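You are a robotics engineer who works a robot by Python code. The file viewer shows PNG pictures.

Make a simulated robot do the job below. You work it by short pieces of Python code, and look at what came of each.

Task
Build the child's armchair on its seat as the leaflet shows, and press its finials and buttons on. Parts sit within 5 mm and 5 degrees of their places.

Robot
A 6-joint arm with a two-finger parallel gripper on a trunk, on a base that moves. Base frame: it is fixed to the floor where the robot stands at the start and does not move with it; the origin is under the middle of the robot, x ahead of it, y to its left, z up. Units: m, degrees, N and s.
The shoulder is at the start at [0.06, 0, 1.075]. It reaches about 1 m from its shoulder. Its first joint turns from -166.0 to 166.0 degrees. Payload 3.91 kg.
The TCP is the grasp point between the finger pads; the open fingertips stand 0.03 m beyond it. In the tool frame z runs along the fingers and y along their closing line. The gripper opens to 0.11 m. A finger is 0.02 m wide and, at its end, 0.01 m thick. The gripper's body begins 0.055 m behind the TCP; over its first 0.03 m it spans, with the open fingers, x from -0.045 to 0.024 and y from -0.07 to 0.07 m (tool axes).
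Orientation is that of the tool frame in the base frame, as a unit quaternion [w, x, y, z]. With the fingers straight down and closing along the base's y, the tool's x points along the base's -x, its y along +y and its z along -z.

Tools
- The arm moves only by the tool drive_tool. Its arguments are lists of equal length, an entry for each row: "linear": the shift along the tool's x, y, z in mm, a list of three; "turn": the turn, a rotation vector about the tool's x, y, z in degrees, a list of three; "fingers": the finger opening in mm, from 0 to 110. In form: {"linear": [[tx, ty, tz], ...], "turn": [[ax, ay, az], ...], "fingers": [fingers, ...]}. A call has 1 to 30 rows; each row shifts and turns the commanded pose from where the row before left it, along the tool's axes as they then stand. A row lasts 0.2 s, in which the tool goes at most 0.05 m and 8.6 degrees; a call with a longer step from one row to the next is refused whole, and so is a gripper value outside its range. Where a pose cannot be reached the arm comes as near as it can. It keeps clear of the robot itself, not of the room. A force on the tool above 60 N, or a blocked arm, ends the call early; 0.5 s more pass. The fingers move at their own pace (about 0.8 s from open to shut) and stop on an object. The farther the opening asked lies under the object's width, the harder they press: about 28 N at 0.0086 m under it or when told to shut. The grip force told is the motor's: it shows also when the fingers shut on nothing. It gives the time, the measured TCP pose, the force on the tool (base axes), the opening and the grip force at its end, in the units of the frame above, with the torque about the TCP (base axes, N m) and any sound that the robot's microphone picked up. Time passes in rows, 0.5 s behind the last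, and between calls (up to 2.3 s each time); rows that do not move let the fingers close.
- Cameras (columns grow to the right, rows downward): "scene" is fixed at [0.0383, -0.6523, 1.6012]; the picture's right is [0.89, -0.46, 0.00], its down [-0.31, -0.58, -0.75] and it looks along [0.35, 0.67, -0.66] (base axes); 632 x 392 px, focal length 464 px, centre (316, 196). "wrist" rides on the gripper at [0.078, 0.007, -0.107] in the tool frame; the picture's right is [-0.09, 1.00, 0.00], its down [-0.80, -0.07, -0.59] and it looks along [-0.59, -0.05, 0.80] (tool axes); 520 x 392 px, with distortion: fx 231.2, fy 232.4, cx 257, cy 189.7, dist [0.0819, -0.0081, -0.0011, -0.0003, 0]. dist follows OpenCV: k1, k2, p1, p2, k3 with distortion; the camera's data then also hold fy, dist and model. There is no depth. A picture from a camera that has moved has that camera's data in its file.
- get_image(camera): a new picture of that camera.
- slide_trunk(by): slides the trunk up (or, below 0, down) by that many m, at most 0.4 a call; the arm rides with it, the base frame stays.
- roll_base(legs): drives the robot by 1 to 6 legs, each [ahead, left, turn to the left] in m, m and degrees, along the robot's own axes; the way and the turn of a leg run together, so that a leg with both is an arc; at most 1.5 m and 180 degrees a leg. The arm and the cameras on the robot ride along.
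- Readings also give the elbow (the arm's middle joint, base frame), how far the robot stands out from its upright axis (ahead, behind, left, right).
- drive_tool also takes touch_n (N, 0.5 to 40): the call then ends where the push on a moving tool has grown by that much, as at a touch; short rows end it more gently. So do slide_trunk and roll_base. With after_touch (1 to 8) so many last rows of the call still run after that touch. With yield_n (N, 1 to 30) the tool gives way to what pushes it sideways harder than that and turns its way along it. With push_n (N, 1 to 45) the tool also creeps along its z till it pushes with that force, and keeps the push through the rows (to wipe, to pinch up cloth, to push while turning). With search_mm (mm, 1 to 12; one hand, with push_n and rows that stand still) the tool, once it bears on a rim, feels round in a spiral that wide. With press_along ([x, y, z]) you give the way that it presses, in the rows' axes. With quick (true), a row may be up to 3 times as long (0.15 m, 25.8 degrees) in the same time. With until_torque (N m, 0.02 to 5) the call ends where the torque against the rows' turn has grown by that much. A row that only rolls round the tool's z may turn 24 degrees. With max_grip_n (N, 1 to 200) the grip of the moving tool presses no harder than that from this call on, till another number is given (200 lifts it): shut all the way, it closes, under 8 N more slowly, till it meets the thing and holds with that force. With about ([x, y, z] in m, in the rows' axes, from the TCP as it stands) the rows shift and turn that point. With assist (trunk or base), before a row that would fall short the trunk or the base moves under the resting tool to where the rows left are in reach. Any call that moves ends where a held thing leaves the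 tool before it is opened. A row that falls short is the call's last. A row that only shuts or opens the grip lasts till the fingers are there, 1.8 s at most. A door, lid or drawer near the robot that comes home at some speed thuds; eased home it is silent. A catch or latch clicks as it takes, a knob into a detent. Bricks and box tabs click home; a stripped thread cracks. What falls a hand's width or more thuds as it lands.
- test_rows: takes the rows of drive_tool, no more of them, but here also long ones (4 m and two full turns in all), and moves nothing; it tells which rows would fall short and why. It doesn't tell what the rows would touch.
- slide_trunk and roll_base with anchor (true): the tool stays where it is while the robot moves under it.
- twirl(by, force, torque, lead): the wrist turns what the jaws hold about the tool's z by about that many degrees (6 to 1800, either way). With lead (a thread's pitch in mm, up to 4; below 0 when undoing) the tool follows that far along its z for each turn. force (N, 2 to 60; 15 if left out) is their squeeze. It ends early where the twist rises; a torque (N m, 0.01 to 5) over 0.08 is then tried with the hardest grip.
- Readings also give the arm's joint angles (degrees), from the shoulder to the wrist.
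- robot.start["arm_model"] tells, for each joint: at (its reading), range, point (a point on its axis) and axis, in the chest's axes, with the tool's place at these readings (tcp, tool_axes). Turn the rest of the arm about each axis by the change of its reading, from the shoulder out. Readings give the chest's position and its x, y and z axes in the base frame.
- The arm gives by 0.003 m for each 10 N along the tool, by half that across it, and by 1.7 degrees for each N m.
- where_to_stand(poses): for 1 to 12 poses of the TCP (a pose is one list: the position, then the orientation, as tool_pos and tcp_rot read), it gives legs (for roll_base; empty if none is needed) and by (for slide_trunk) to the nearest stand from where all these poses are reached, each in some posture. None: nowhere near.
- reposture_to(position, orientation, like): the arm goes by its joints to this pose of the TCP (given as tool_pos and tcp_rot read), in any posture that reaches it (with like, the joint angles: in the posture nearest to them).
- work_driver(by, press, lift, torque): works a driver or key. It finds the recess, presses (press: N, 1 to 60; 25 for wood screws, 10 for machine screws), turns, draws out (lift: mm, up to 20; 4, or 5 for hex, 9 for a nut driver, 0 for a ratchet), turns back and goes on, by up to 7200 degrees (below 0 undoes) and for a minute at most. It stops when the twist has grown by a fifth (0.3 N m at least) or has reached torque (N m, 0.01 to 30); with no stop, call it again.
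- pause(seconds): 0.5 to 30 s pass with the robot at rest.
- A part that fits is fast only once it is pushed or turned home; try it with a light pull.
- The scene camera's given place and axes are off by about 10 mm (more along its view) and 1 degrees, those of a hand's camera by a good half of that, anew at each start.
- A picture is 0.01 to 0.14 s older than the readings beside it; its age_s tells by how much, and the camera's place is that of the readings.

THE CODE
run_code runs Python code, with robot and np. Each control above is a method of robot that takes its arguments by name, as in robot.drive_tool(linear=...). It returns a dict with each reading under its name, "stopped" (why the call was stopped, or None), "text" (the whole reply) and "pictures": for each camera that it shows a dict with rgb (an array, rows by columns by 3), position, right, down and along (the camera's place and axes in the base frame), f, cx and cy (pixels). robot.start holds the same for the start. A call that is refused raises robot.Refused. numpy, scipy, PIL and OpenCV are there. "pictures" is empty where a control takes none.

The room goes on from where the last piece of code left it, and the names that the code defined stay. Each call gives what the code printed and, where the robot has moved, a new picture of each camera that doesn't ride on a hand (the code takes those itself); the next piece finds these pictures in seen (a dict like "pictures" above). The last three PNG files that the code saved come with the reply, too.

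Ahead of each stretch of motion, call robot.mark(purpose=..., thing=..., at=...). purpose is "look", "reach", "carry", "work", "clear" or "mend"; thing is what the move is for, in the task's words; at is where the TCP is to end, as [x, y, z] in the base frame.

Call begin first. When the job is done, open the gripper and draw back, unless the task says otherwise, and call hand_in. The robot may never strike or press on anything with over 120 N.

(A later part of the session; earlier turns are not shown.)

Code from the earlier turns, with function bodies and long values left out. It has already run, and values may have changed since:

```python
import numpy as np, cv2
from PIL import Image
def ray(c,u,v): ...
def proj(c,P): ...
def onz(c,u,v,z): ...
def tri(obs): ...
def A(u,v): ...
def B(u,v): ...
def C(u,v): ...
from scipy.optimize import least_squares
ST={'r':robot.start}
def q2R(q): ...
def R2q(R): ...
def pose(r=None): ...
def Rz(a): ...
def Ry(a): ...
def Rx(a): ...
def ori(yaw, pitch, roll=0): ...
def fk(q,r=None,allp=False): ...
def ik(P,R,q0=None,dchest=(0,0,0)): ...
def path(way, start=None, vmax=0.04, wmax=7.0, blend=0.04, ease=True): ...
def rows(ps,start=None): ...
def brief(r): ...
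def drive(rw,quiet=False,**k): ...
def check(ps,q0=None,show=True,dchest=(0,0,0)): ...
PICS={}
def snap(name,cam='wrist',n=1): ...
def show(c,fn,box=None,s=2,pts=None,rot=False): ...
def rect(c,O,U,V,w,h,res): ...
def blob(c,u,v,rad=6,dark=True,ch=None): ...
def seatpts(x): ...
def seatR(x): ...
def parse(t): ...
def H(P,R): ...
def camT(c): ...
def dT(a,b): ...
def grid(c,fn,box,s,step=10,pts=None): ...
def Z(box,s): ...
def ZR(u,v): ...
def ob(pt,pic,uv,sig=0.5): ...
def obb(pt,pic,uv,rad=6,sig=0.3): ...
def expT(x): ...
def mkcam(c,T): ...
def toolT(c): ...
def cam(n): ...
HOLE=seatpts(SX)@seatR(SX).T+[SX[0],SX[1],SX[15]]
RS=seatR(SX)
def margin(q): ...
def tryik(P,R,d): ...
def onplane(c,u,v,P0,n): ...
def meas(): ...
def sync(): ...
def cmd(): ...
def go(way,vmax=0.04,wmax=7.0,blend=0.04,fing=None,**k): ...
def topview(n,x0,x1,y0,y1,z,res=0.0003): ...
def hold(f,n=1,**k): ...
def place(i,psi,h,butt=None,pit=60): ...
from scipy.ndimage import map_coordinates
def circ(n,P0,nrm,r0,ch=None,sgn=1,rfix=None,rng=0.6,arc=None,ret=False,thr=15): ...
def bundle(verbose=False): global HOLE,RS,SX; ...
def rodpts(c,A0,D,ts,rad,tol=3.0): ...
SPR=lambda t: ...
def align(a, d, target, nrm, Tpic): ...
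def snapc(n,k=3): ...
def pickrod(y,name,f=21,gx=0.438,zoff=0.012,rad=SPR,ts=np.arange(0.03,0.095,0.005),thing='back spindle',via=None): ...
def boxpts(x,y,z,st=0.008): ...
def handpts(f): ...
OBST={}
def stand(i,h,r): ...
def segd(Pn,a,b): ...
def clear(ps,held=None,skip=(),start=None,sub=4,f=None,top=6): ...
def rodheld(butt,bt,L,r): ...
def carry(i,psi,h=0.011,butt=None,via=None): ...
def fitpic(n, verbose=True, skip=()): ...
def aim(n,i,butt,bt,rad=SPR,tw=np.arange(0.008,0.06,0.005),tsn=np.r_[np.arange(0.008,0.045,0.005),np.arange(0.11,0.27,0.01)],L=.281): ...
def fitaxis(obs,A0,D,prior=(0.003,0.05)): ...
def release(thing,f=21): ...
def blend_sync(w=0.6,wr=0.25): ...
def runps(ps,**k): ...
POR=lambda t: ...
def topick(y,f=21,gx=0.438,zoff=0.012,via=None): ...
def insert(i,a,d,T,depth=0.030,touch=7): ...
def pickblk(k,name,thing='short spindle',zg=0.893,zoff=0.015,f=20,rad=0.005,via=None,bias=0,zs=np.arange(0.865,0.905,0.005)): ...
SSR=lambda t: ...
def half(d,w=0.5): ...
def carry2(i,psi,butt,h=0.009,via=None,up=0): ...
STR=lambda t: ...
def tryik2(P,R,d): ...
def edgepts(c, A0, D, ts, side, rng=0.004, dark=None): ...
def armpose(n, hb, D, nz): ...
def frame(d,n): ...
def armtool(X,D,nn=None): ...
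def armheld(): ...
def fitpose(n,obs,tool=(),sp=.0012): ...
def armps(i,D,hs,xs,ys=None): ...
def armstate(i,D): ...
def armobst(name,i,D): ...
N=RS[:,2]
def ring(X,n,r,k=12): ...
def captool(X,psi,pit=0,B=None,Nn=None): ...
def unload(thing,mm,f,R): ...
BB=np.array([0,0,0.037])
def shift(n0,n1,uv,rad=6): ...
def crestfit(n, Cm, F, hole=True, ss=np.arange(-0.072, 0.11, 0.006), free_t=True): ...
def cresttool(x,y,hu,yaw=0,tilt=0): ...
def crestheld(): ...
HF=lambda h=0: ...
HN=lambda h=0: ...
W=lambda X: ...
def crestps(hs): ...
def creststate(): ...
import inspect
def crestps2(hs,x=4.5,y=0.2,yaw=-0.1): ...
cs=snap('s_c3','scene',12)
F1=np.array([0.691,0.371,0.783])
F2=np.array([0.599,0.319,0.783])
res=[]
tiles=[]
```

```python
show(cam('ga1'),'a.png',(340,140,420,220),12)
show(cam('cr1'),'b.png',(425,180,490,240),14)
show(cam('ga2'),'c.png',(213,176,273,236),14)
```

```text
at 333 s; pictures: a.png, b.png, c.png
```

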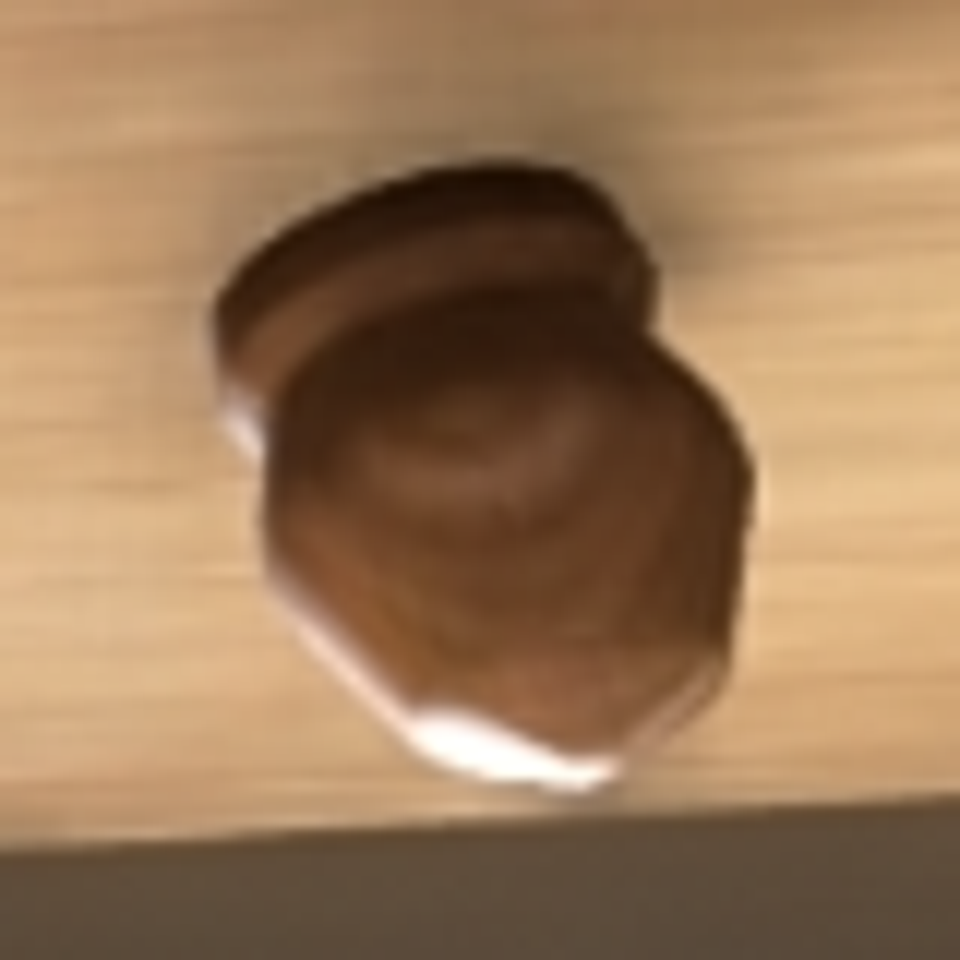

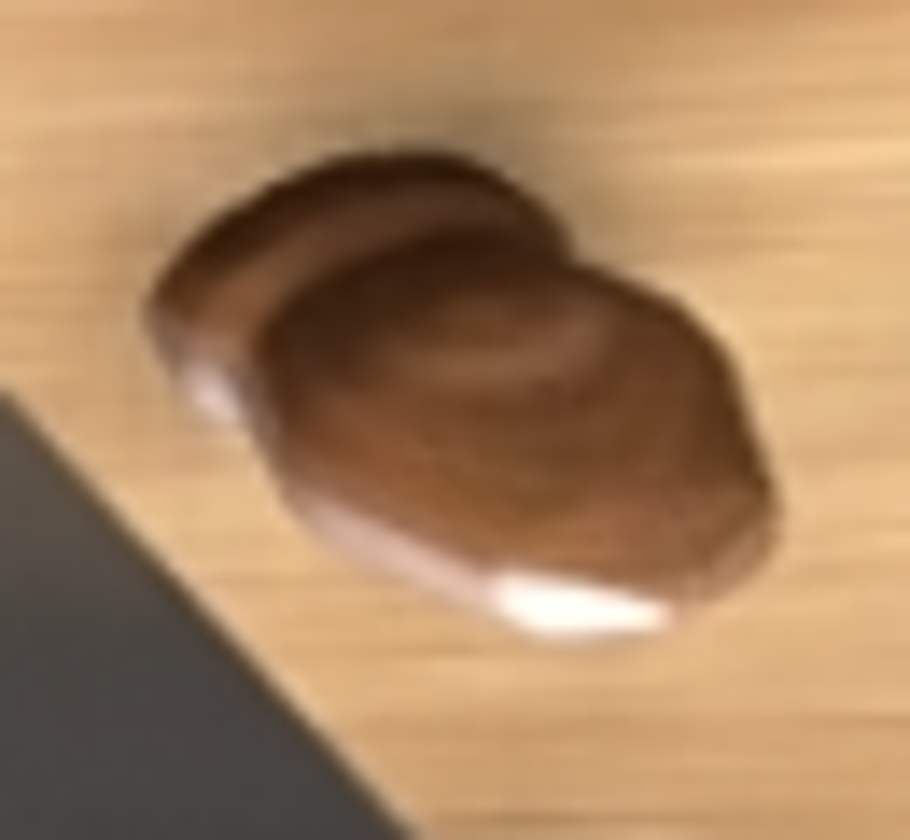

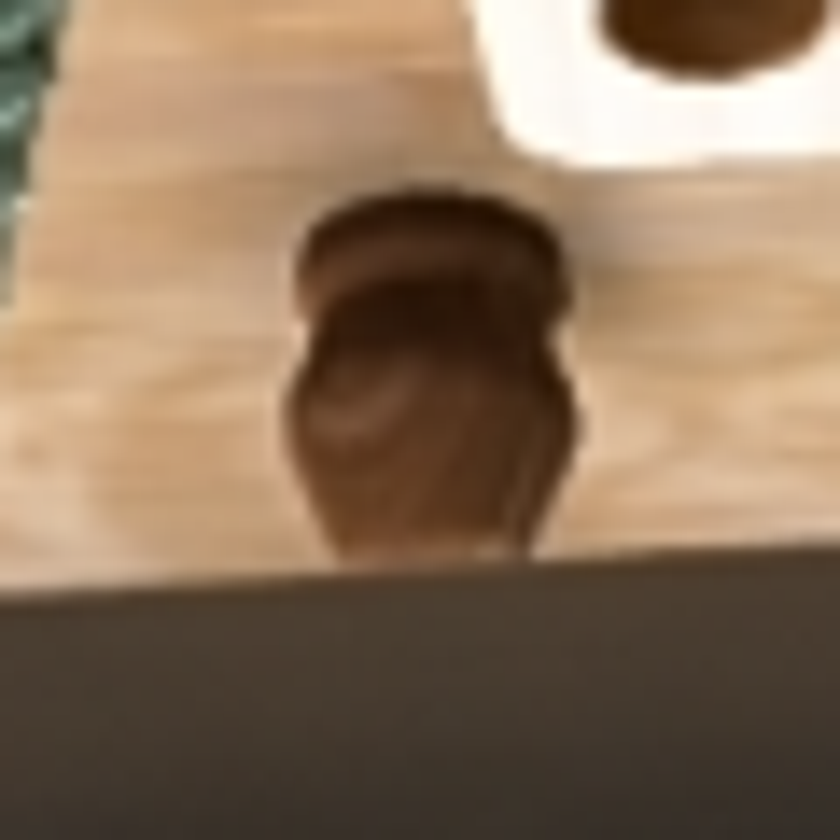

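```python
def finmask(c,X,prof,box,s=6,nrm=None):
    nrm=np.array([0,0,1.]) if nrm is None else nrm
    m=np.zeros(((box[3]-box[1])*s,(box[2]-box[0])*s),np.uint8)
    rs=[proj(c,ring(X+nrm*h/1000,nrm,max(r,0.01)/1000,24)) for h,r in prof]
    for a,b in zip(rs[:-1],rs[1:]):
        p=((np.vstack([a,b])+.5-box[:2])*s-.5);hull=cv2.convexHull(np.round(p*16).astype(np.int32));cv2.fillConvexPoly(m,hull,255,cv2.LINE_AA,4)
    return m
def overlay(c,X,prof,box,s,nrm=None):
    im=np.array(Image.fromarray(c['rgb']).crop(box).resize(((box[2]-box[0])*s,(box[3]-box[1])*s),Image.BICUBIC))
    m=finmask(c,X,prof,np.array(box),s,nrm);cs_,_=cv2.findContours((m>127).astype(np.uint8),cv2.RETR_EXTERNAL,cv2.CHAIN_APPROX_NONE);cv2.drawContours(im,cs_,-1,(0,255,255),1);return im
# silhouette points of finial 2 picked in the three enlarged pictures
z1=Z((340,140),12);z2=Z((425,180),14);z3=Z((213,176),14)
S={'ga1':[z1(*p) for p in[(215,320),(250,265),(330,208),(420,170),(500,160),(580,175),(630,225),(657,280),(652,335),(700,372),(735,420),(755,480),(743,560),(730,670),(690,722),(625,765),(580,792),(480,780),(410,750),(340,675),(270,585),(260,500),(263,462),(218,420)]],
   'cr1':[z2(*p) for p in[(142,310),(200,235),(300,175),(400,148),(490,175),(555,220),(580,258),(660,287),(725,340),(750,420),(782,520),(745,580),(660,622),(560,637),(490,615),(400,575),(310,535),(268,468),(245,428),(190,410)]],
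   'ga2':[z3(*p) for p in[(430,187),(340,205),(295,260),(300,310),(283,410),(305,490),(335,555),(535,550),(560,490),(581,420),(555,330),(573,290),(540,215)]]}
from scipy.ndimage import distance_transform_edt as edt
from scipy.optimize import minimize
def sd(c,X,prof,pts,nrm=np.array([0,0,1.])):
    rs=[proj(c,ring(X+nrm*h/1000,nrm,max(r,0.01)/1000,32)) for h,r in prof];out=np.full(len(pts),-99.)
    for a,b in zip(rs[:-1],rs[1:]):
        hull=cv2.convexHull(np.vstack([a,b]).astype(np.float32));out=np.maximum(out,[cv2.pointPolygonTest(hull,(float(u),float(v)),True) for u,v in pts])
    return out
def mkprof(p): return [(0,p[0]),(p[1],p[0]),(p[2],p[3]),(p[4],p[5]),(p[6],p[7]),(p[8],p[9]),(p[10],0.5)]
p0=np.array([12,3.5,8,9,14,11.5,20,12.5,31,8,36.])
def f(x):
    o=[]
    for k,(n,pts) in enumerate(S.items()): o+=list(sd(cam(n),np.array([x[11+2*k]/1000,x[12+2*k]/1000,0.765]),mkprof(x),pts))
    return np.r_[o,(x[:11]-p0)*0.15]
s=least_squares(f,np.r_[p0,[599,319]*3],diff_step=None,x_scale=1,jac=lambda x:np.stack([(f(x+d*.1)-f(x-d*.1))/.2 for d in np.eye(len(x))],1))
print(s.x.round(1),np.std(s.fun));PROF=mkprof(s.x)
ims=[overlay(cam('ga1'),np.r_[s.x[11:13]/1000,.765],PROF,(345,145,415,215),7),overlay(cam('cr1'),np.r_[s.x[13:15]/1000,.765],PROF,(422,175,492,245),7),overlay(cam('ga2'),np.r_[s.x[15:17]/1000,.765],PROF,(208,171,278,241),7)]
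Image.fromarray(np.hstack(ims)).save('a.png')
```

```text
[ 12.5   4.2   7.   10.2  15.1  13.1  18.5  13.1  30.8   8.   35.9 600.3 319.4 599.  321.8 599.4 319.1] 0.26534285135722563
at 333 s; pictures: a.png
```

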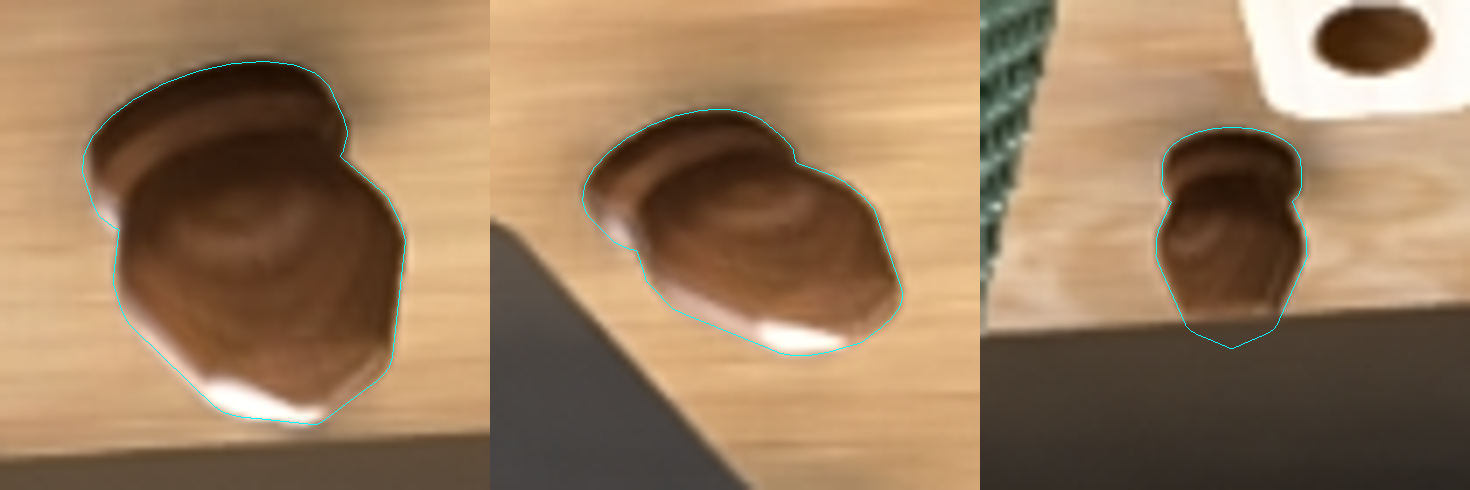

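```python
c=cam('tray1');show(c,'a.png',(200,130,290,220),10,pts=[[.691,.371,.765],[.691,.371,.801],[.688,.34,.79],[.72,.34,.79],[.735,.371,.78],[.6,.32,.765]])
ims=[overlay(cam(n),np.array([.691,.371,.765]),PROF,(u-35,v-35,u+35,v+35),5) for n,u,v in(('gb0',317,35),('pb0',303,35),('ta1',352,181))]
ims.append(overlay(cam('s_c3'),np.array([.691,.371,.765]),PROF,(338,118,373,153),10))
Image.fromarray(np.hstack(ims)).save('b.png')
show(cam('ta1'),'c.png',(290,110,420,230),7)
for nm,X in(('f1',[.691,.371,.765]),('f2',[.600,.320,.765])):
  for hd,pt in((80,12),(65,12),(35,12),(0,12),(-20,12),(80,0)):
    R=ori(hd,pt);o=[]
    for dz in(0,.05,.15):
        P=np.array(X)+[0,0,.017+dz]-R[:,2]*.02;o.append(tryik2(P,R,(0,0,0)))
    print(nm,hd,pt,o)
```

```text
f1 80 12 [(array([-40.,  91.,  16.,   8.,  64., -43.]), 0.0), (array([-40.,  86.,  19.,   8.,  66., -43.]), 0.0), (array([-40.,  78.,  20.,   8.,  73., -42.]), 0.0)]
f1 65 12 [(array([-41.,  90.,  20.,   5.,  60., -26.]), 0.0), (array([-41.,  85.,  23.,   5.,  62., -26.]), 0.0), (array([-41.,  76.,  24.,   5.,  69., -26.]), 0.0)]
f1 35 12 [(array([-43.,  89.,  23.,  -2.,  56.,   9.]), 0.0), (array([-43.,  84.,  26.,  -2.,  58.,   9.]), 0.0), (array([-43.,  76.,  27.,  -2.,  65.,   8.]), 0.0)]
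f1 0 12 [(array([-45.,  91.,  19., -10.,  61.,  49.]), 0.0), (array([-45.,  86.,  22., -10.,  63.,  48.]), 0.0), (array([-45.,  78.,  24.,  -9.,  70.,  47.]), 0.0)]
f1 -20 12 [(array([-45.,  95.,  12., -12.,  69.,  69.]), 0.0), (array([-45.,  89.,  16., -12.,  70.,  69.]), 0.0), (array([-45.,  81.,  17., -11.,  77.,  67.]), 0.0)]
f1 80 0 [(array([-42.,  98.,   2.,  -0.,  79., -38.]), 8.4), (array([-42.,  94.,   2.,  -0.,  83., -38.]), 4.3), (array([-42.,  87.,   2.,  -0.,  91., -38.]), 2.9)]
f2 80 12 [(array([-42.,  77.,  51.,  11.,  43., -45.]), 0.0), (array([-42.,  72.,  53.,  10.,  46., -45.]), 0.0), (array([-42.,  62.,  54.,   9.,  54., -43.]), 0.0)]
f2 65 12 [(array([-43.,  76.,  53.,   7.,  40., -27.]), 0.0), (array([-43.,  71.,  55.,   6.,  43., -27.]), 0.0), (array([-43.,  62.,  56.,   6.,  51., -25.]), 0.0)]
f2 35 12 [(array([-45.,  76.,  56.,  -4.,  36.,  13.]), 0.0), (array([-45.,  71.,  58.,  -3.,  40.,  12.]), 0.0), (array([-45.,  61.,  59.,  -3.,  48.,  12.]), 0.0)]
f2 0 12 [(array([-47.,  77.,  55., -14.,  41.,  57.]), 0.0), (array([-47.,  72.,  57., -13.,  44.,  56.]), 0.0), (array([-47.,  63.,  57., -11.,  52.,  53.]), 0.0)]
f2 -20 12 [(array([-48.,  78.,  52., -16.,  46.,  78.]), 0.0), (array([-48.,  73.,  54., -15.,  49.,  77.]), 0.0), (array([-48.,  64.,  54., -13.,  58.,  75.]), 0.0)]
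f2 80 0 [(array([-44.,  80.,  43.,  -0.,  57., -36.]), 0.0), (array([-44.,  75.,  45.,  -0.,  60., -36.]), 0.0), (array([-44.,  66.,  46.,  -0.,  68., -36.]), 0.0)]
at 333 s; pictures: a.png, b.png, c.png
```

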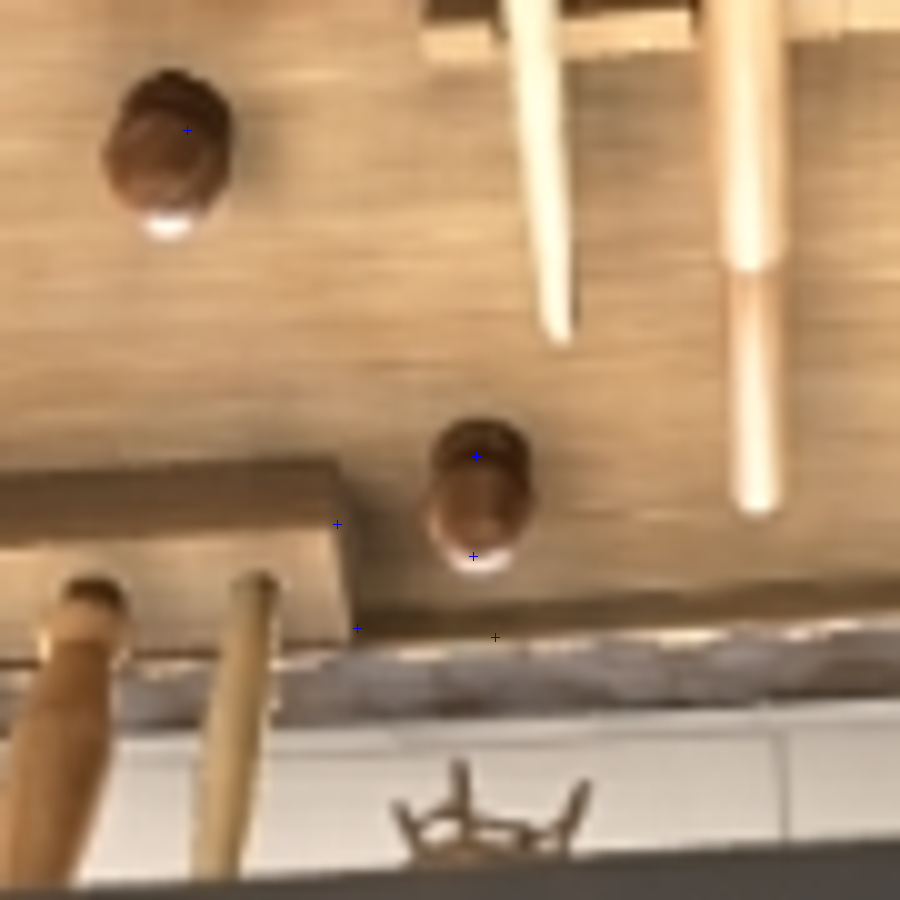

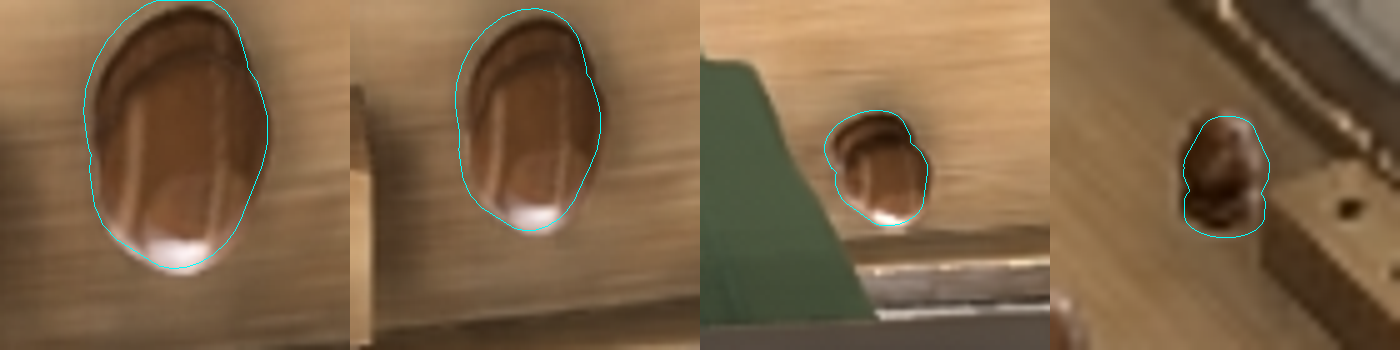

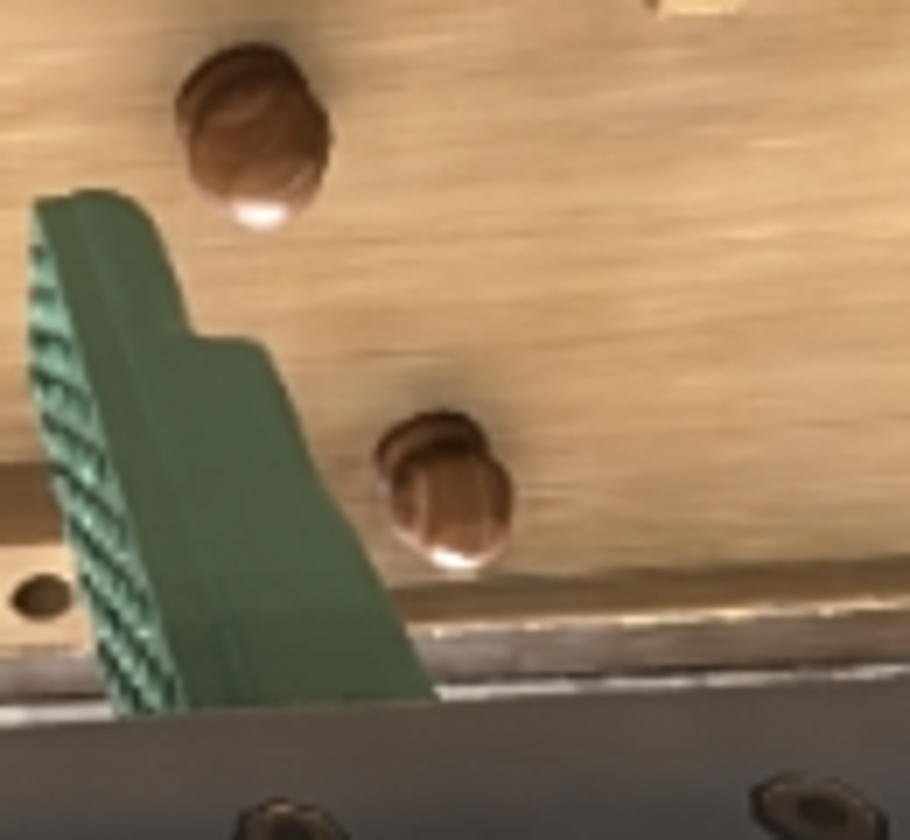

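```python
print(ik(*cmd()))
PT={'L':HOLE[3]+RS@[.0045,0,.298],'R':HOLE[9]+RS@[.0045,0,.298]}
# crest as capsules
cp=[HOLE[i]+RS@[.004,0,.262] for i in range(3,10)]
order=np.argsort([-(RS.T@(p-HOLE[6]))[1] for p in cp]);cp=[cp[i] for i in order]
cp=[cp[0]+(cp[0]-cp[1])*.45]+cp+[cp[-1]+(cp[-1]-cp[-2])*.45]
for i in range(len(cp)-1):
    OBST['cr%d'%i]=(cp[i]+N*.008,cp[i+1]+N*.008,.0135);OBST['crl%d'%i]=(cp[i]-N*.017,cp[i+1]-N*.017,.0135)
OBST['tenL']=(PT['L']-N*.02,PT['L']-N*.005,.006);OBST['tenR']=(PT['R']-N*.02,PT['R']-N*.005,.006)
PIT=15;HB=.017;ZB=.022
def fintool(X,R,nrm): return X+nrm*HB-R[:,2]*ZB
for s_,psi in(('L',22),('R',2)):
    R=RS@ori(psi,PIT)
    print(s_,[tryik2(fintool(PT[s_]+N*h,R,N),R,(0,0,0)) for h in(-.016,.005,.04)])
FP1=np.array([.6915,.3725,.765]);RG=ori(60,PIT);PG=fintool(FP1,RG,np.array([0,0,1.]))
P0,R0=cmd()
way=[(P0+N*.058,R0,36),(np.array([.625,-.13,1.295]),ori(63,6),38),(np.array([.62,.10,1.23]),ori(62,12),40),(PG+[-.02,-.035,.16],RG,42),(PG-RG[:,2]*.05,RG,42)]
ST['f']=36;ps=path(way,start=cmd(),vmax=.04,blend=.03);ST['f']=0
o=check(ps);clear(ps,f=38,top=8);print(PG)
```

```text
(array([  6.5794,  47.8217,   0.    ,  38.8953,   1.7842,  98.85  , -71.117 ]), np.float64(3.8344620842034066e-13))
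L [(array([-5., 41., 44.,  1., 85.,  8.]), 0.0), (array([-5., 42., 40.,  1., 89.,  8.]), 0.0), (array([-4., 42., 33.,  1., 95.,  8.]), 0.0)]
R [(array([17., 33., 56., -1., 81.,  6.]), 0.0), (array([17., 33., 53., -1., 84.,  6.]), 0.0), (array([17., 34., 47., -1., 90.,  6.]), 0.0)]
[[  7.  48.  36.   2. 102. -71.   0.]
 [  6.  47.  32.   2. 106. -70.   0.]
 [  4.  43.  37.   3. 103. -68.   0.]
 [  1.  38.  44.   4.  99. -64.   0.]
 [ -2.  34.  49.   5.  95. -61.   0.]
 [ -5.  32.  53.   5.  92. -57.   0.]
 [ -9.  32.  55.   6.  89. -54.   0.]
 [-13.  32.  56.   6.  86. -50.   0.]
 [-16.  32.  57.   7.  84. -47.   0.]
 [-20.  33.  58.   7.  81. -43.   0.]
 [-23.  34.  58.   7.  79. -40.   0.]
 [-26.  36.  58.   7.  76. -37.   0.]
 [-28.  39.  58.   7.  72. -35.   0.]
 [-30.  42.  58.   7.  69. -34.   0.]
 [-32.  45.  57.   7.  66. -32.   0.]
 [-33.  49.  56.   7.  64. -30.   0.]
 [-35.  53.  54.   7.  61. -29.   0.]
 [-36.  57.  51.   7.  60. -27.   0.]
 [-38.  61.  48.   6.  58. -25.   0.]
 [-39.  65.  44.   6.  57. -24.   0.]
 [-40.  70.  40.   6.  56. -23.   0.]
 [-40.  74.  37.   6.  55. -23.   0.]
 [-41.  78.  34.   6.  54. -22.   0.]
 [-41.  81.  32.   6.  53. -22.   0.]]
clear: finger-cr3 4@1, finger-cr4 4@1, finger-crl3 6@0, finger-crl4 6@0, finger-h6 13@0, finger-cr2 22@1, finger-crl2 23@0, finger-cr5 23@0
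[0.6887 0.3676 0.8033]
at 333 s; pictures: none, as the robot has not moved
```

```python
r=release('crest rail',38)
way=[(P0+N*.062,R0,38),(np.array([.625,-.13,1.297]),ori(63,6),40),(np.array([.62,.10,1.23]),ori(62,12),42),(PG+[-.02,-.035,.16],RG,44),(PG-RG[:,2]*.05,RG,44)]
ps=path(way,start=cmd(),vmax=.04,blend=.025)
robot.mark(purpose='reach',thing='finial',at=PG.tolist())
r=runps(ps)
blend_sync();c=snapc('fi0');show(c,'a.png',None,2,pts=[FP1,FP1+[0,0,.036]])
cs=snap('s_f0','scene',6);show(cs,'b.png',(400,20,632,260),4)
```

```text
t 333.6 P [ 0.6792 -0.2463  1.2135] z [-0.099  0.041 -0.994] y [-0.901  0.42   0.107] F [0.7, 1.0, 0.8] T [-0.02, 0.02, 0.01] w 0.0373 0.0 q [6.7, 48.1, 0.0, 38.3, 1.7, 99.4, -71.6]  
   > mean force: [0.29, -0.02, -0.1]
   > joints allow a turn about the tool's z of: [240.0, -100.0]
   > stops so far: 1, the hardest at 92 N
t 339.8 P [0.6788 0.3561 0.8502] z [ 0.127  0.22  -0.967] y [-0.868  0.496 -0.001] F [-0.4, -1.1, 1.7] T [0.04, 0.04, 0.02] w 0.0435 0.1 q [-40.6, 80.2, 0.0, 33.3, 6.3, 52.8, -23.1]  
   > joints allow a turn about the tool's z of: [190.0, -150.0]
   > stops so far: 1, the hardest at 92 N
   meas-target [-3.83 -0.52 -1.27] [-0.33  0.18  0.34]
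at 340 s; pictures: scene, a.png, b.png
```

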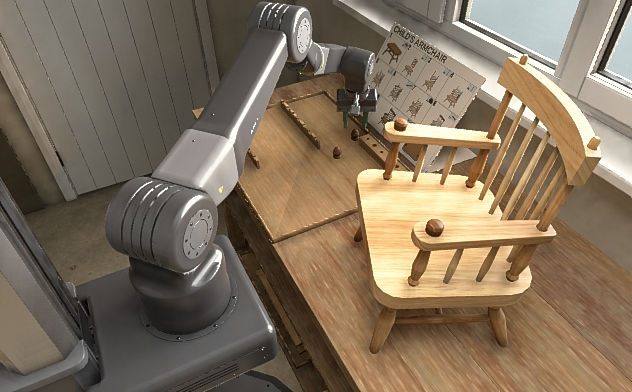

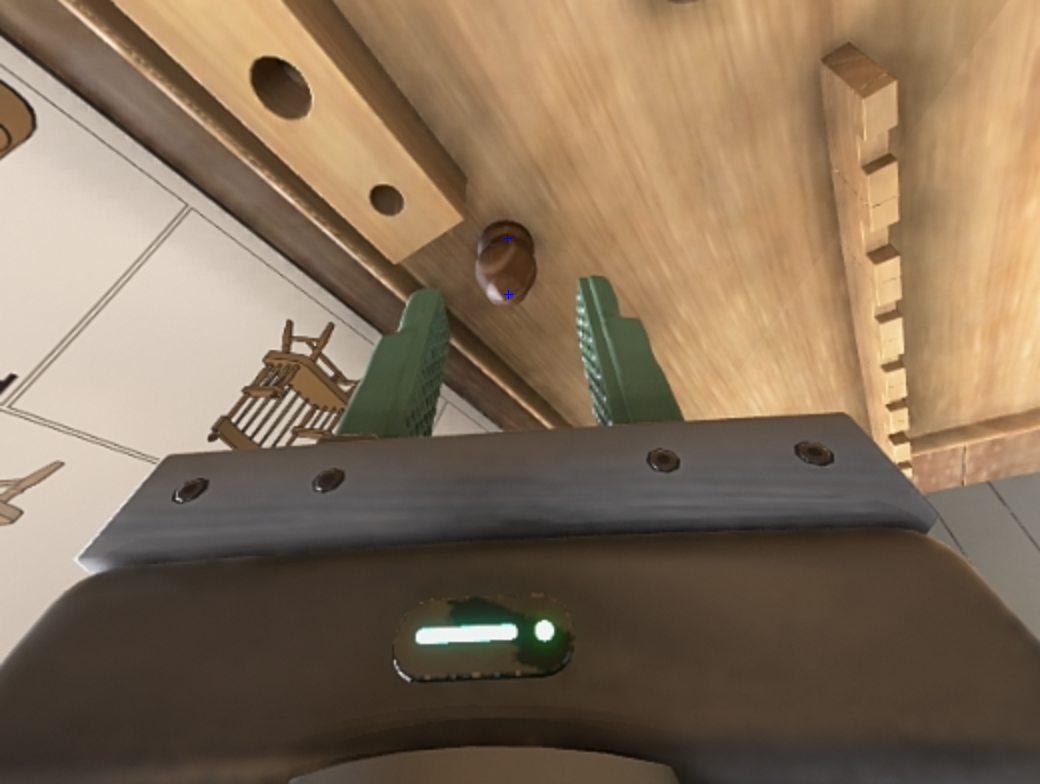

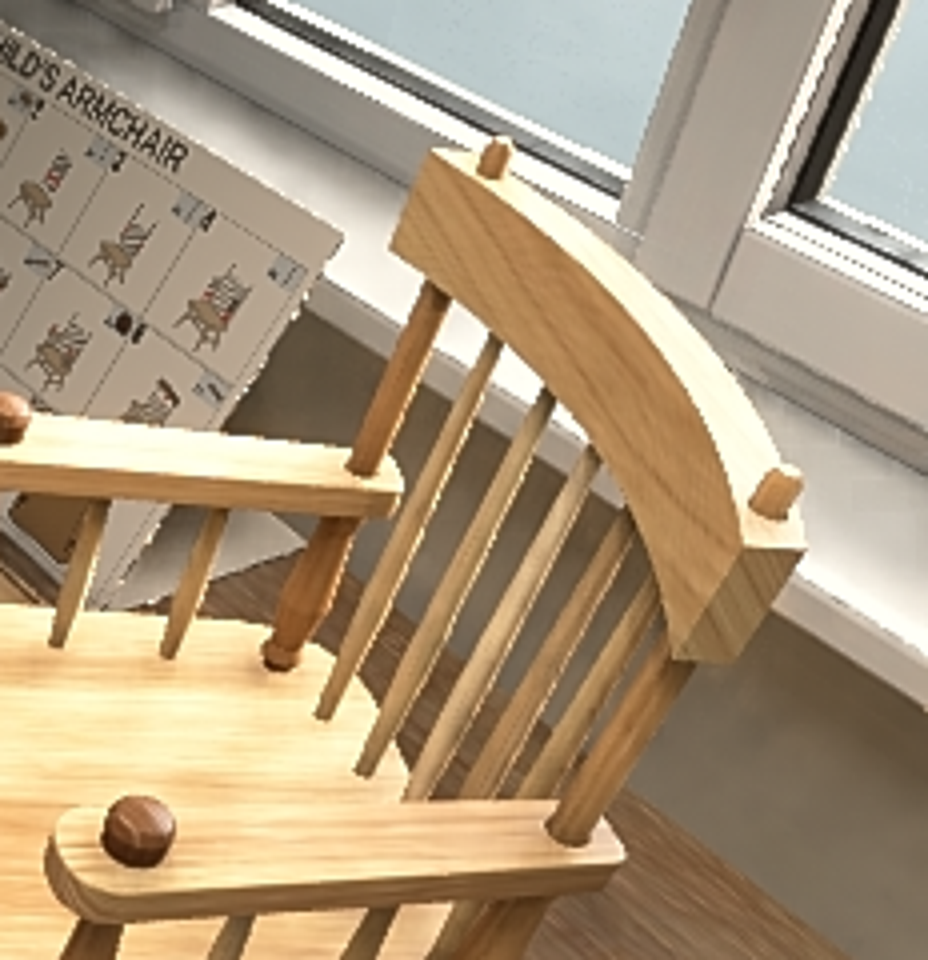

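```python
def silpts(c,X,nrm,prof=None,rng=3.0,keep=None,ch=0):
    # dark-to-light edge points along the normals of the predicted outline
    prof=prof or PROF;u,v=proj(c,X+nrm*.018)[0];box=np.array([int(u)-70,int(v)-70,int(u)+70,int(v)+70]);s=6
    m=finmask(c,X,prof,box,s,nrm);ct=max(cv2.findContours((m>127).astype(np.uint8),cv2.RETR_EXTERNAL,cv2.CHAIN_APPROX_NONE)[0],key=len)[:,0].astype(float)
    ct=(ct+.5)/s-.5+box[:2];g=c['rgb'].astype(float);g=g[...,1];out=[];cen=ct.mean(0)
    for i in range(0,len(ct),10):
        t=ct[(i+8)%len(ct)]-ct[i-8];n=np.array([t[1],-t[0]]);n/=np.linalg.norm(n);n*=np.sign(n@(ct[i]-cen))
        rs=np.linspace(-rng,rng,31);q=ct[i]+rs[:,None]*n;val=map_coordinates(g,[q[:,1],q[:,0]],order=1);gr=np.gradient(val);k=np.argmax(gr)
        if 1<k<29 and val[k:].max()-val[:k].min()>12 and (keep is None or keep(*q[k])):
            w=np.clip(gr-.5*gr[k],0,None)*(abs(np.arange(31)-k)<8);out.append(ct[i]+n*(w@rs)/w.sum())
    return np.array(out)
def fitfin(c,X,free_z=False):
    X=np.array(X,float);up=np.array([0,0,1.])
    for rng in(3.5,2.5,2):
        pts=silpts(c,X,up,rng=rng)
        f=lambda x:sd(c,X+np.r_[x[:2],x[2] if free_z else 0]/1000,PROF,pts)-x[3]*(0 if free_z else 1)
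        s=least_squares(f,np.zeros(4),loss='soft_l1',f_scale=.3,jac=lambda x:np.stack([(f(x+d*.1)-f(x-d*.1))/.2 for d in np.eye(4)],1))
        X=X+np.r_[s.x[:2],s.x[2] if free_z else 0]/1000
    return X,len(pts),s.x[3].round(2),np.median(abs(s.fun)).round(2)
c=cam('fi0');o=fitfin(c,FP1);print(o);FP1n=o[0]
Image.fromarray(overlay(c,FP1n,PROF,(218,96,288,166),12)).save('a.png')
print(dT(meas(),ST['cmd']))
z=Z((0,0),2)
for nm,p,zz in(('blk corner',(463,218),.79),('blk corner2',(396,263),.79),('blk foot',(466,180),.765),('hole',(386,200),.79)): print(nm,onz(c,*z(*p),zz))
print(tri([(c,*z(463,218)),(cam('tray1'),*Z((200,130),10)(333,528))]))
```

```text
(array([0.6932, 0.3748, 0.765 ]), 49, np.float64(0.78), np.float64(0.25))
(array([-1.53, -0.21, -0.51]), array([-0.25,  0.13,  0.25]))
blk corner [0.6898 0.3422 0.79  ]
blk corner2 [0.7236 0.3422 0.79  ]
blk foot [0.6895 0.3421 0.765 ]
hole [0.7071 0.3219 0.79  ]
(array([0.6873, 0.3399, 0.7936]), [np.float64(0.9), np.float64(0.9)])
at 340 s; pictures: a.png
```

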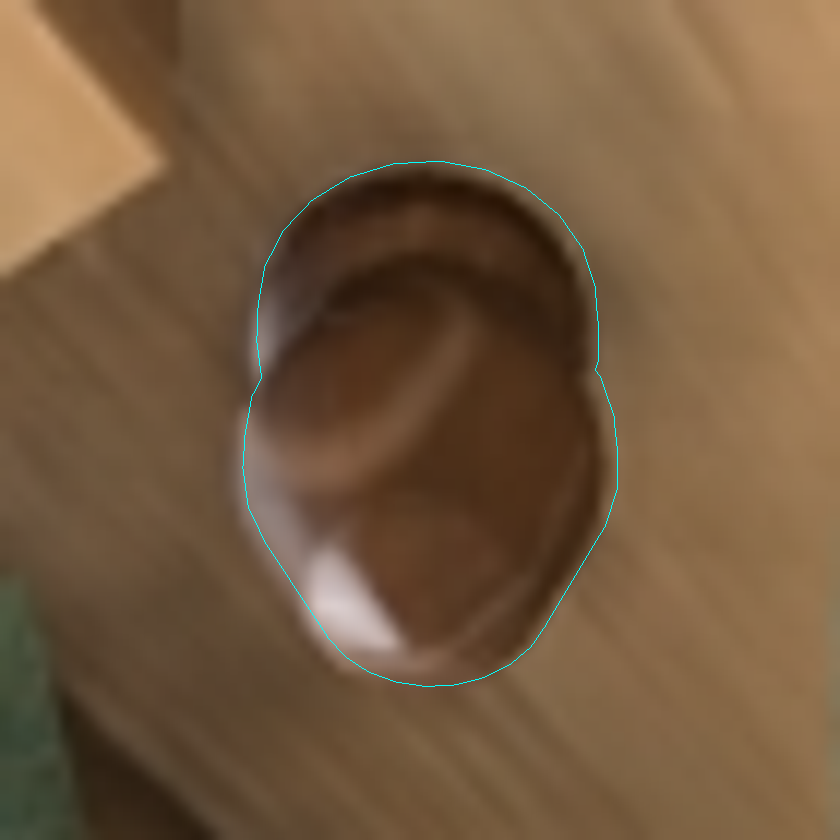

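```python
FP1g=FP1n+np.array([0,-.0007,0]);PG=fintool(FP1g,RG,np.array([0,0,1.]))
robot.mark(purpose='reach',thing='finial',at=PG.tolist())
ps=path([(PG+[-.001,-.002,.024],RG,39),(PG,RG,39)],start=cmd(),vmax=.008,blend=.008)
r=runps(ps,touch_n=8)
c=snapc('fi1');show(c,'a.png',(180,100,340,230),6)
```

```text
t 342.5 P [0.6879 0.3699 0.8015] z [ 0.122  0.22  -0.968] y [-0.87   0.493  0.003] F [0.0, -0.4, -0.4] T [0.02, 0.01, 0.0] w 0.0398 0.0 q [-40.9, 87.5, 0.0, 24.9, 6.3, 53.9, -22.8]  
   > joints allow a turn about the tool's z of: [190.0, -150.0]
   > stops so far: 1, the hardest at 92 N
   meas-target [-2.88  0.9  -1.56] [-0.31  0.38  0.46]
at 343 s; pictures: scene, a.png
```

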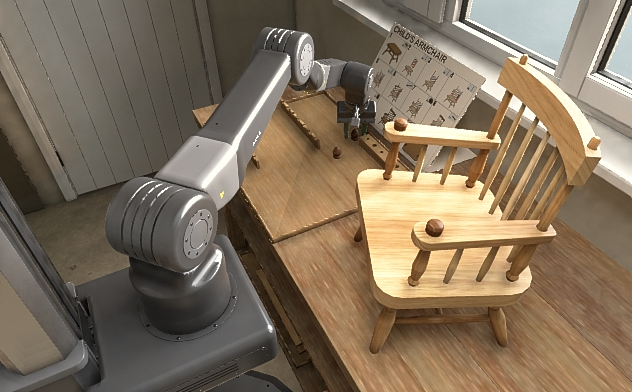

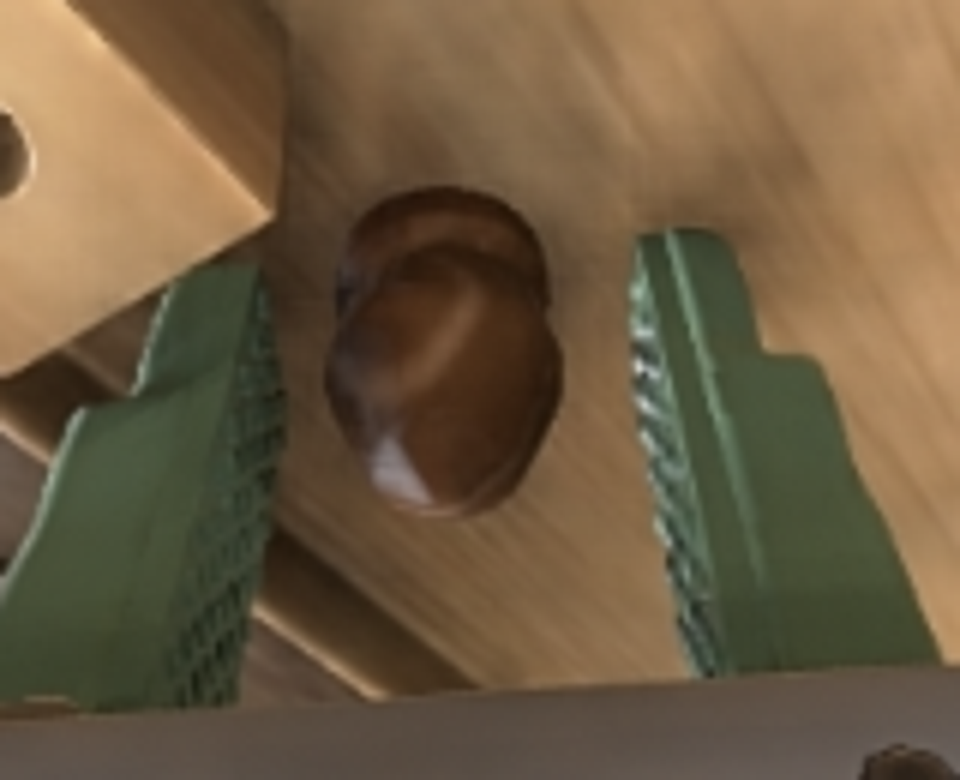

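```python
z=Z((180,100),6);pts=[z(*p) for p in[(440,185),(385,198),(350,232),(337,280),(335,320),(324,375),(340,430),(365,480),(400,508),(450,519),(500,500),(530,465),(555,415),(563,370),(551,330),(551,280),(537,230),(495,195)]]
def fitman(c,X,pts,nrm=np.array([0,0,1.]),sc=None):
    def f(x):
        k=x[3] if sc is None else 0
        return np.r_[sd(c,X+x[:3]/1000,[(h,r*(1+k/100)) for h,r in PROF],pts,nrm),x[2]*.15,x[3]*.1]
    s=least_squares(f,np.zeros(4),jac=lambda x:np.stack([(f(x+d*.1)-f(x-d*.1))/.2 for d in np.eye(4)],1));return X+s.x[:3]/1000,s.x[3].round(1),np.std(s.fun).round(2)
c=cam('fi1');X,k,e=fitman(c,FP1g,pts);print(X,k,e)
P,R=cmd();print('belly in tool',R.T@(X+[0,0,HB]-P)*1000,'base',R.T@(X-P)*1000)
```

```text
[0.6957 0.3758 0.7651] 1.5 0.31
belly in tool [-2.6816 -1.3792 22.6313] base [ 1.7183 -1.3792 39.052 ]
at 343 s; pictures: none, as the robot has not moved
```

```python
P,R=cmd();Pn=P+R@[-.002,-.0012,0]+[0,0,.0005]
r=runps([(Pn,R,39),(Pn,R,36),(Pn,R,0),(Pn,R,0),(Pn,R,0)])
c=snapc('fi2');show(c,'a.png',(180,100,340,230),6)
```

```text
t 343.9 P [0.6895 0.3708 0.8023] z [ 0.129  0.22  -0.967] y [-0.87   0.493 -0.004] F [0.3, 0.3, -0.1] T [0.0, -0.01, 0.01] w 0.0241 28.7 q [-41.0, 87.5, 0.0, 24.8, 5.9, 53.5, -22.6]  
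   > mean force: [-0.28, 0.02, 0.2]
   > joints allow a turn about the tool's z of: [190.0, -150.0]
   > stops so far: 1, the hardest at 92 N
   meas-target [-3.44  0.38 -2.11] [-0.29 -0.09  0.48]
at 344 s; pictures: scene, a.png
```

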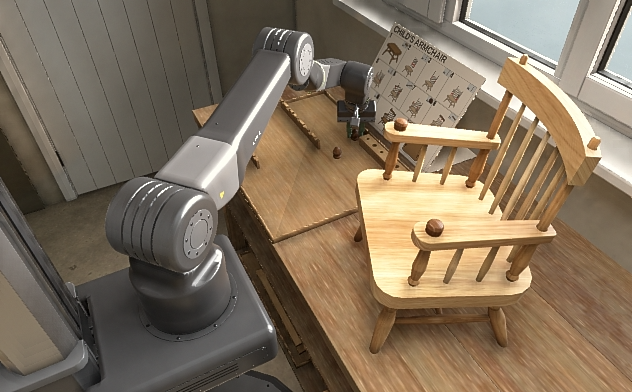

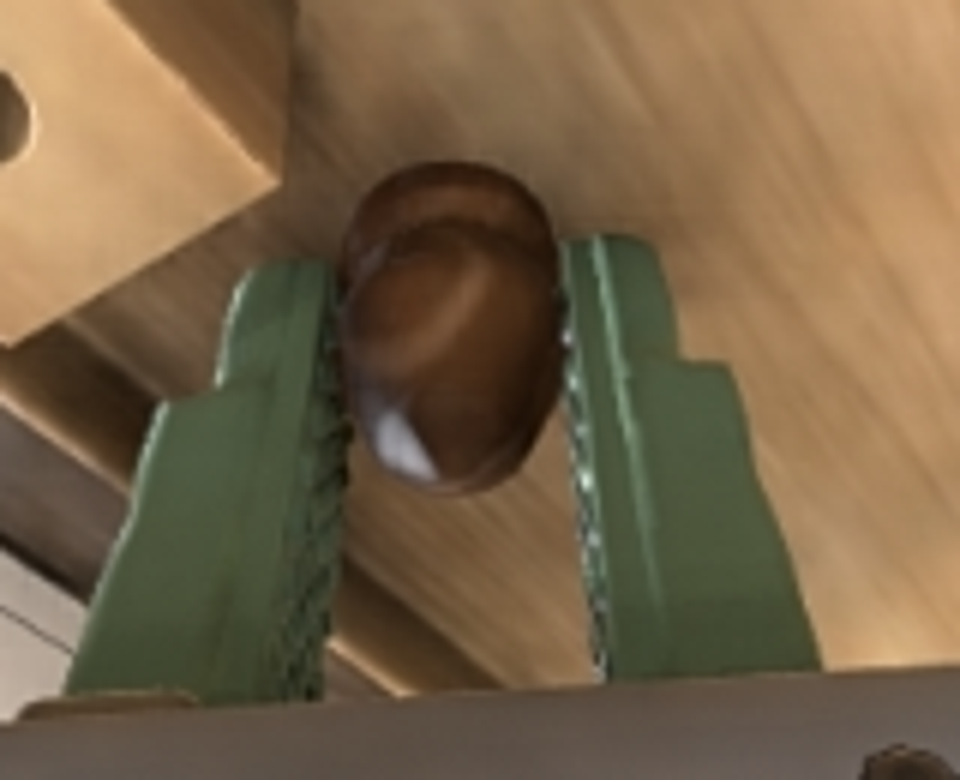

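```python
z=Z((180,100),6);pts=[z(*p) for p in[(450,160),(392,172),(357,207),(342,255),(341,330),(350,410),(372,452),(405,480),(455,495),(500,482),(530,450),(558,385),(559,260),(546,210),(505,172)]]
c=cam('fi2');X,k,e=fitman(c,np.array([.6957,.3758,.765]),pts);print(X,k,e)
P,R=cmd();print('belly in tool',R.T@(X+[0,0,HB]-P)*1000,'base',R.T@(X-P)*1000)
FB=R.T@(X-P);FN=meas()[:3,:3].T@np.array([0,0,1.]);print(FN,R.T@[0,0,1.])
cs=cam('s_f0');pl=[];
for k_ in 'LR': pl+=ring(PT[k_],N,.0055,8)+ring(PT[k_]-N*.0155,N,.0055,8)
u,v=proj(cs,PT['L'])[0];show(cs,'a.png',(int(u)-15,int(v)-12,int(u)+15,int(v)+18),24,pts=pl);print(int(u)-15,int(v)-12)
u,v=proj(cs,PT['R'])[0];show(cs,'b.png',(int(u)-18,int(v)-12,int(u)+12,int(v)+18),24,pts=pl);print(int(u)-18,int(v)-12)
```

```text
[0.6951 0.3747 0.7655] -1.4 0.41
belly in tool [ 0.5747 -0.2055 22.3445] base [ 4.9746 -0.2055 38.7653]
[-0.2553 -0.004  -0.9669] [-0.2588 -0.     -0.9659]
508 42
576 125
at 344 s; pictures: a.png, b.png
```

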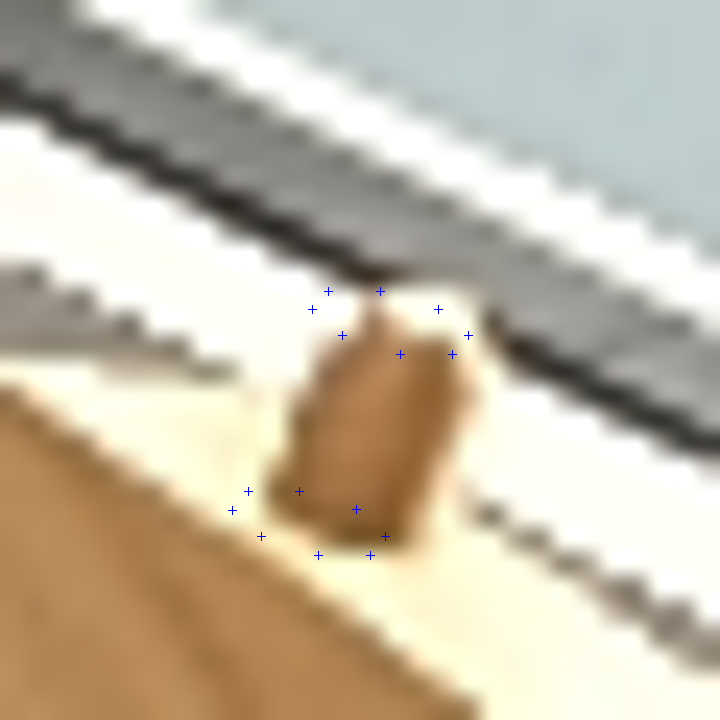

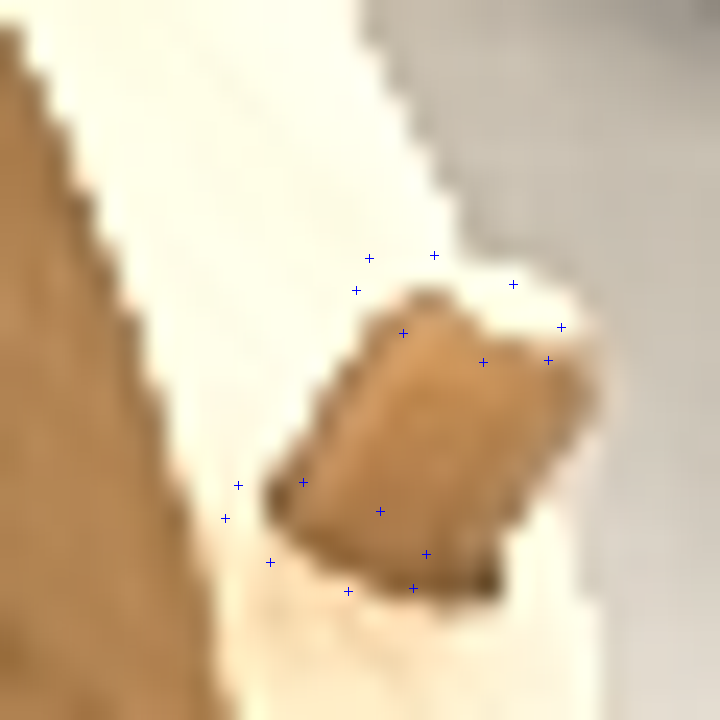

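```python
PT0=dict(PT)
for k_,box,p in(('L',(508,42),(422,311)),('R',(576,125),(505,305))):
    Xn=onplane(cs,*Z(box,24)(*p),PT0[k_],N);print(k_,(RS.T@(Xn-PT0[k_])*1000).round(1));PT[k_]=Xn
FB=np.array([FB[0],0,FB[2]])
def finplace(X,psi,pit=PIT):
    R=RS@ori(psi,pit);return X-R@FB,R
PSI={'L':22,'R':2}
Ph,Rh=finplace(PT['R']+N*.032,PSI['R'])
P0,R0=cmd()
way=[(P0+[-.004,-.006,.06],R0,0),(np.array([.63,.22,1.10]),ori(40,13),0),(np.array([.585,0.0,1.30]),ori(10,11),0),(Ph+RS@[-.03,.05,.012],Rh,0),(Ph,Rh,0)]
ps=path(way,start=cmd(),vmax=.04,blend=.035)
heldpts=np.array([np.r_[FB+FN*h,.013] for h in(.0,.01,.02,.03)])
o=check(ps);clear(ps,held=heldpts,f=25,top=8);print(Ph)
```

```text
L [3.4 2.4 0. ]
R [ 3.1  0.6 -0. ]
[[-41.  85.  26.   6.  55. -22.   0.]
 [-41.  80.  30.   6.  55. -22.   0.]
 [-40.  75.  36.   5.  54. -20.   0.]
 [-40.  70.  42.   5.  54. -17.   0.]
 [-39.  65.  47.   4.  54. -15.   0.]
 [-38.  60.  52.   3.  55. -12.   0.]
 [-37.  55.  55.   2.  56. -10.   0.]
 [-37.  51.  58.   2.  58.  -7.   0.]
 [-36.  47.  60.   1.  60.  -5.   0.]
 [-34.  43.  62.   1.  62.  -2.   0.]
 [-32.  39.  64.   0.  64.  -0.   0.]
 [-31.  36.  65.  -0.  66.   2.   0.]
 [-28.  33.  66.  -1.  69.   4.   0.]
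 [-26.  30.  66.  -1.  72.   6.   0.]
 [-24.  27.  66.  -1.  75.   8.   0.]
 [-21.  25.  65.  -2.  79.   9.   0.]
 [-18.  24.  64.  -2.  81.  10.   0.]
 [-14.  23.  64.  -2.  82.  10.   0.]
 [-10.  24.  63.  -2.  83.  10.   0.]
 [ -5.  24.  62.  -2.  84.  10.   0.]
 [ -1.  25.  60.  -1.  85.  10.   0.]
 [  3.  27.  58.  -1.  86.  10.   0.]
 [  7.  28.  54.  -1.  88.  11.   0.]
 [ 11.  31.  51.  -1.  89.  10.   0.]
 [ 15.  33.  49.  -1.  89.   7.   0.]
 [ 17.  34.  47.  -1.  89.   6.   0.]]
clear: held-tray -2@0, finger-tray 18@0, held-tenR 18@25, held-h9 19@25, held-cr6 34@25, held-cr7 34@25, finger-tenR 40@25, finger-h9 41@25
[ 0.6124 -0.3526  1.3062]
at 344 s; pictures: none, as the robot has not moved
```

```python
robot.mark(purpose='carry',thing='finial',at=finplace(PT['R']-N*.0155,PSI['R'])[0].tolist())
r=runps(ps)
blend_sync();c=snapc('fr1');show(c,'a.png',(170,40,350,220),5,pts=ring(PT['R'],N,.0035,8)+ring(PT['R']-N*.0155,N,.0055,8))
cs=snap('fr1s','scene',6);show(cam('fr1s'),'b.png',(552,60,632,170),9)
```

```text
t 350.3 P [ 0.6146 -0.3524  1.3078] z [ 0.143 -0.059 -0.988] y [ 0.38   0.925 -0.   ] F [-0.4, -0.4, 0.3] T [0.0, 0.0, -0.01] w 0.0241 28.0 q [16.9, 34.7, 0.0, 46.6, -0.8, 89.7, 5.2]  
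   > joints allow a turn about the tool's z of: [160.0, -170.0]
   > stops so far: 1, the hardest at 92 N
   meas-target [ 1.8  -0.3   0.71] [-0.1   0.24  0.59]
at 350 s; pictures: scene, a.png, b.png
```

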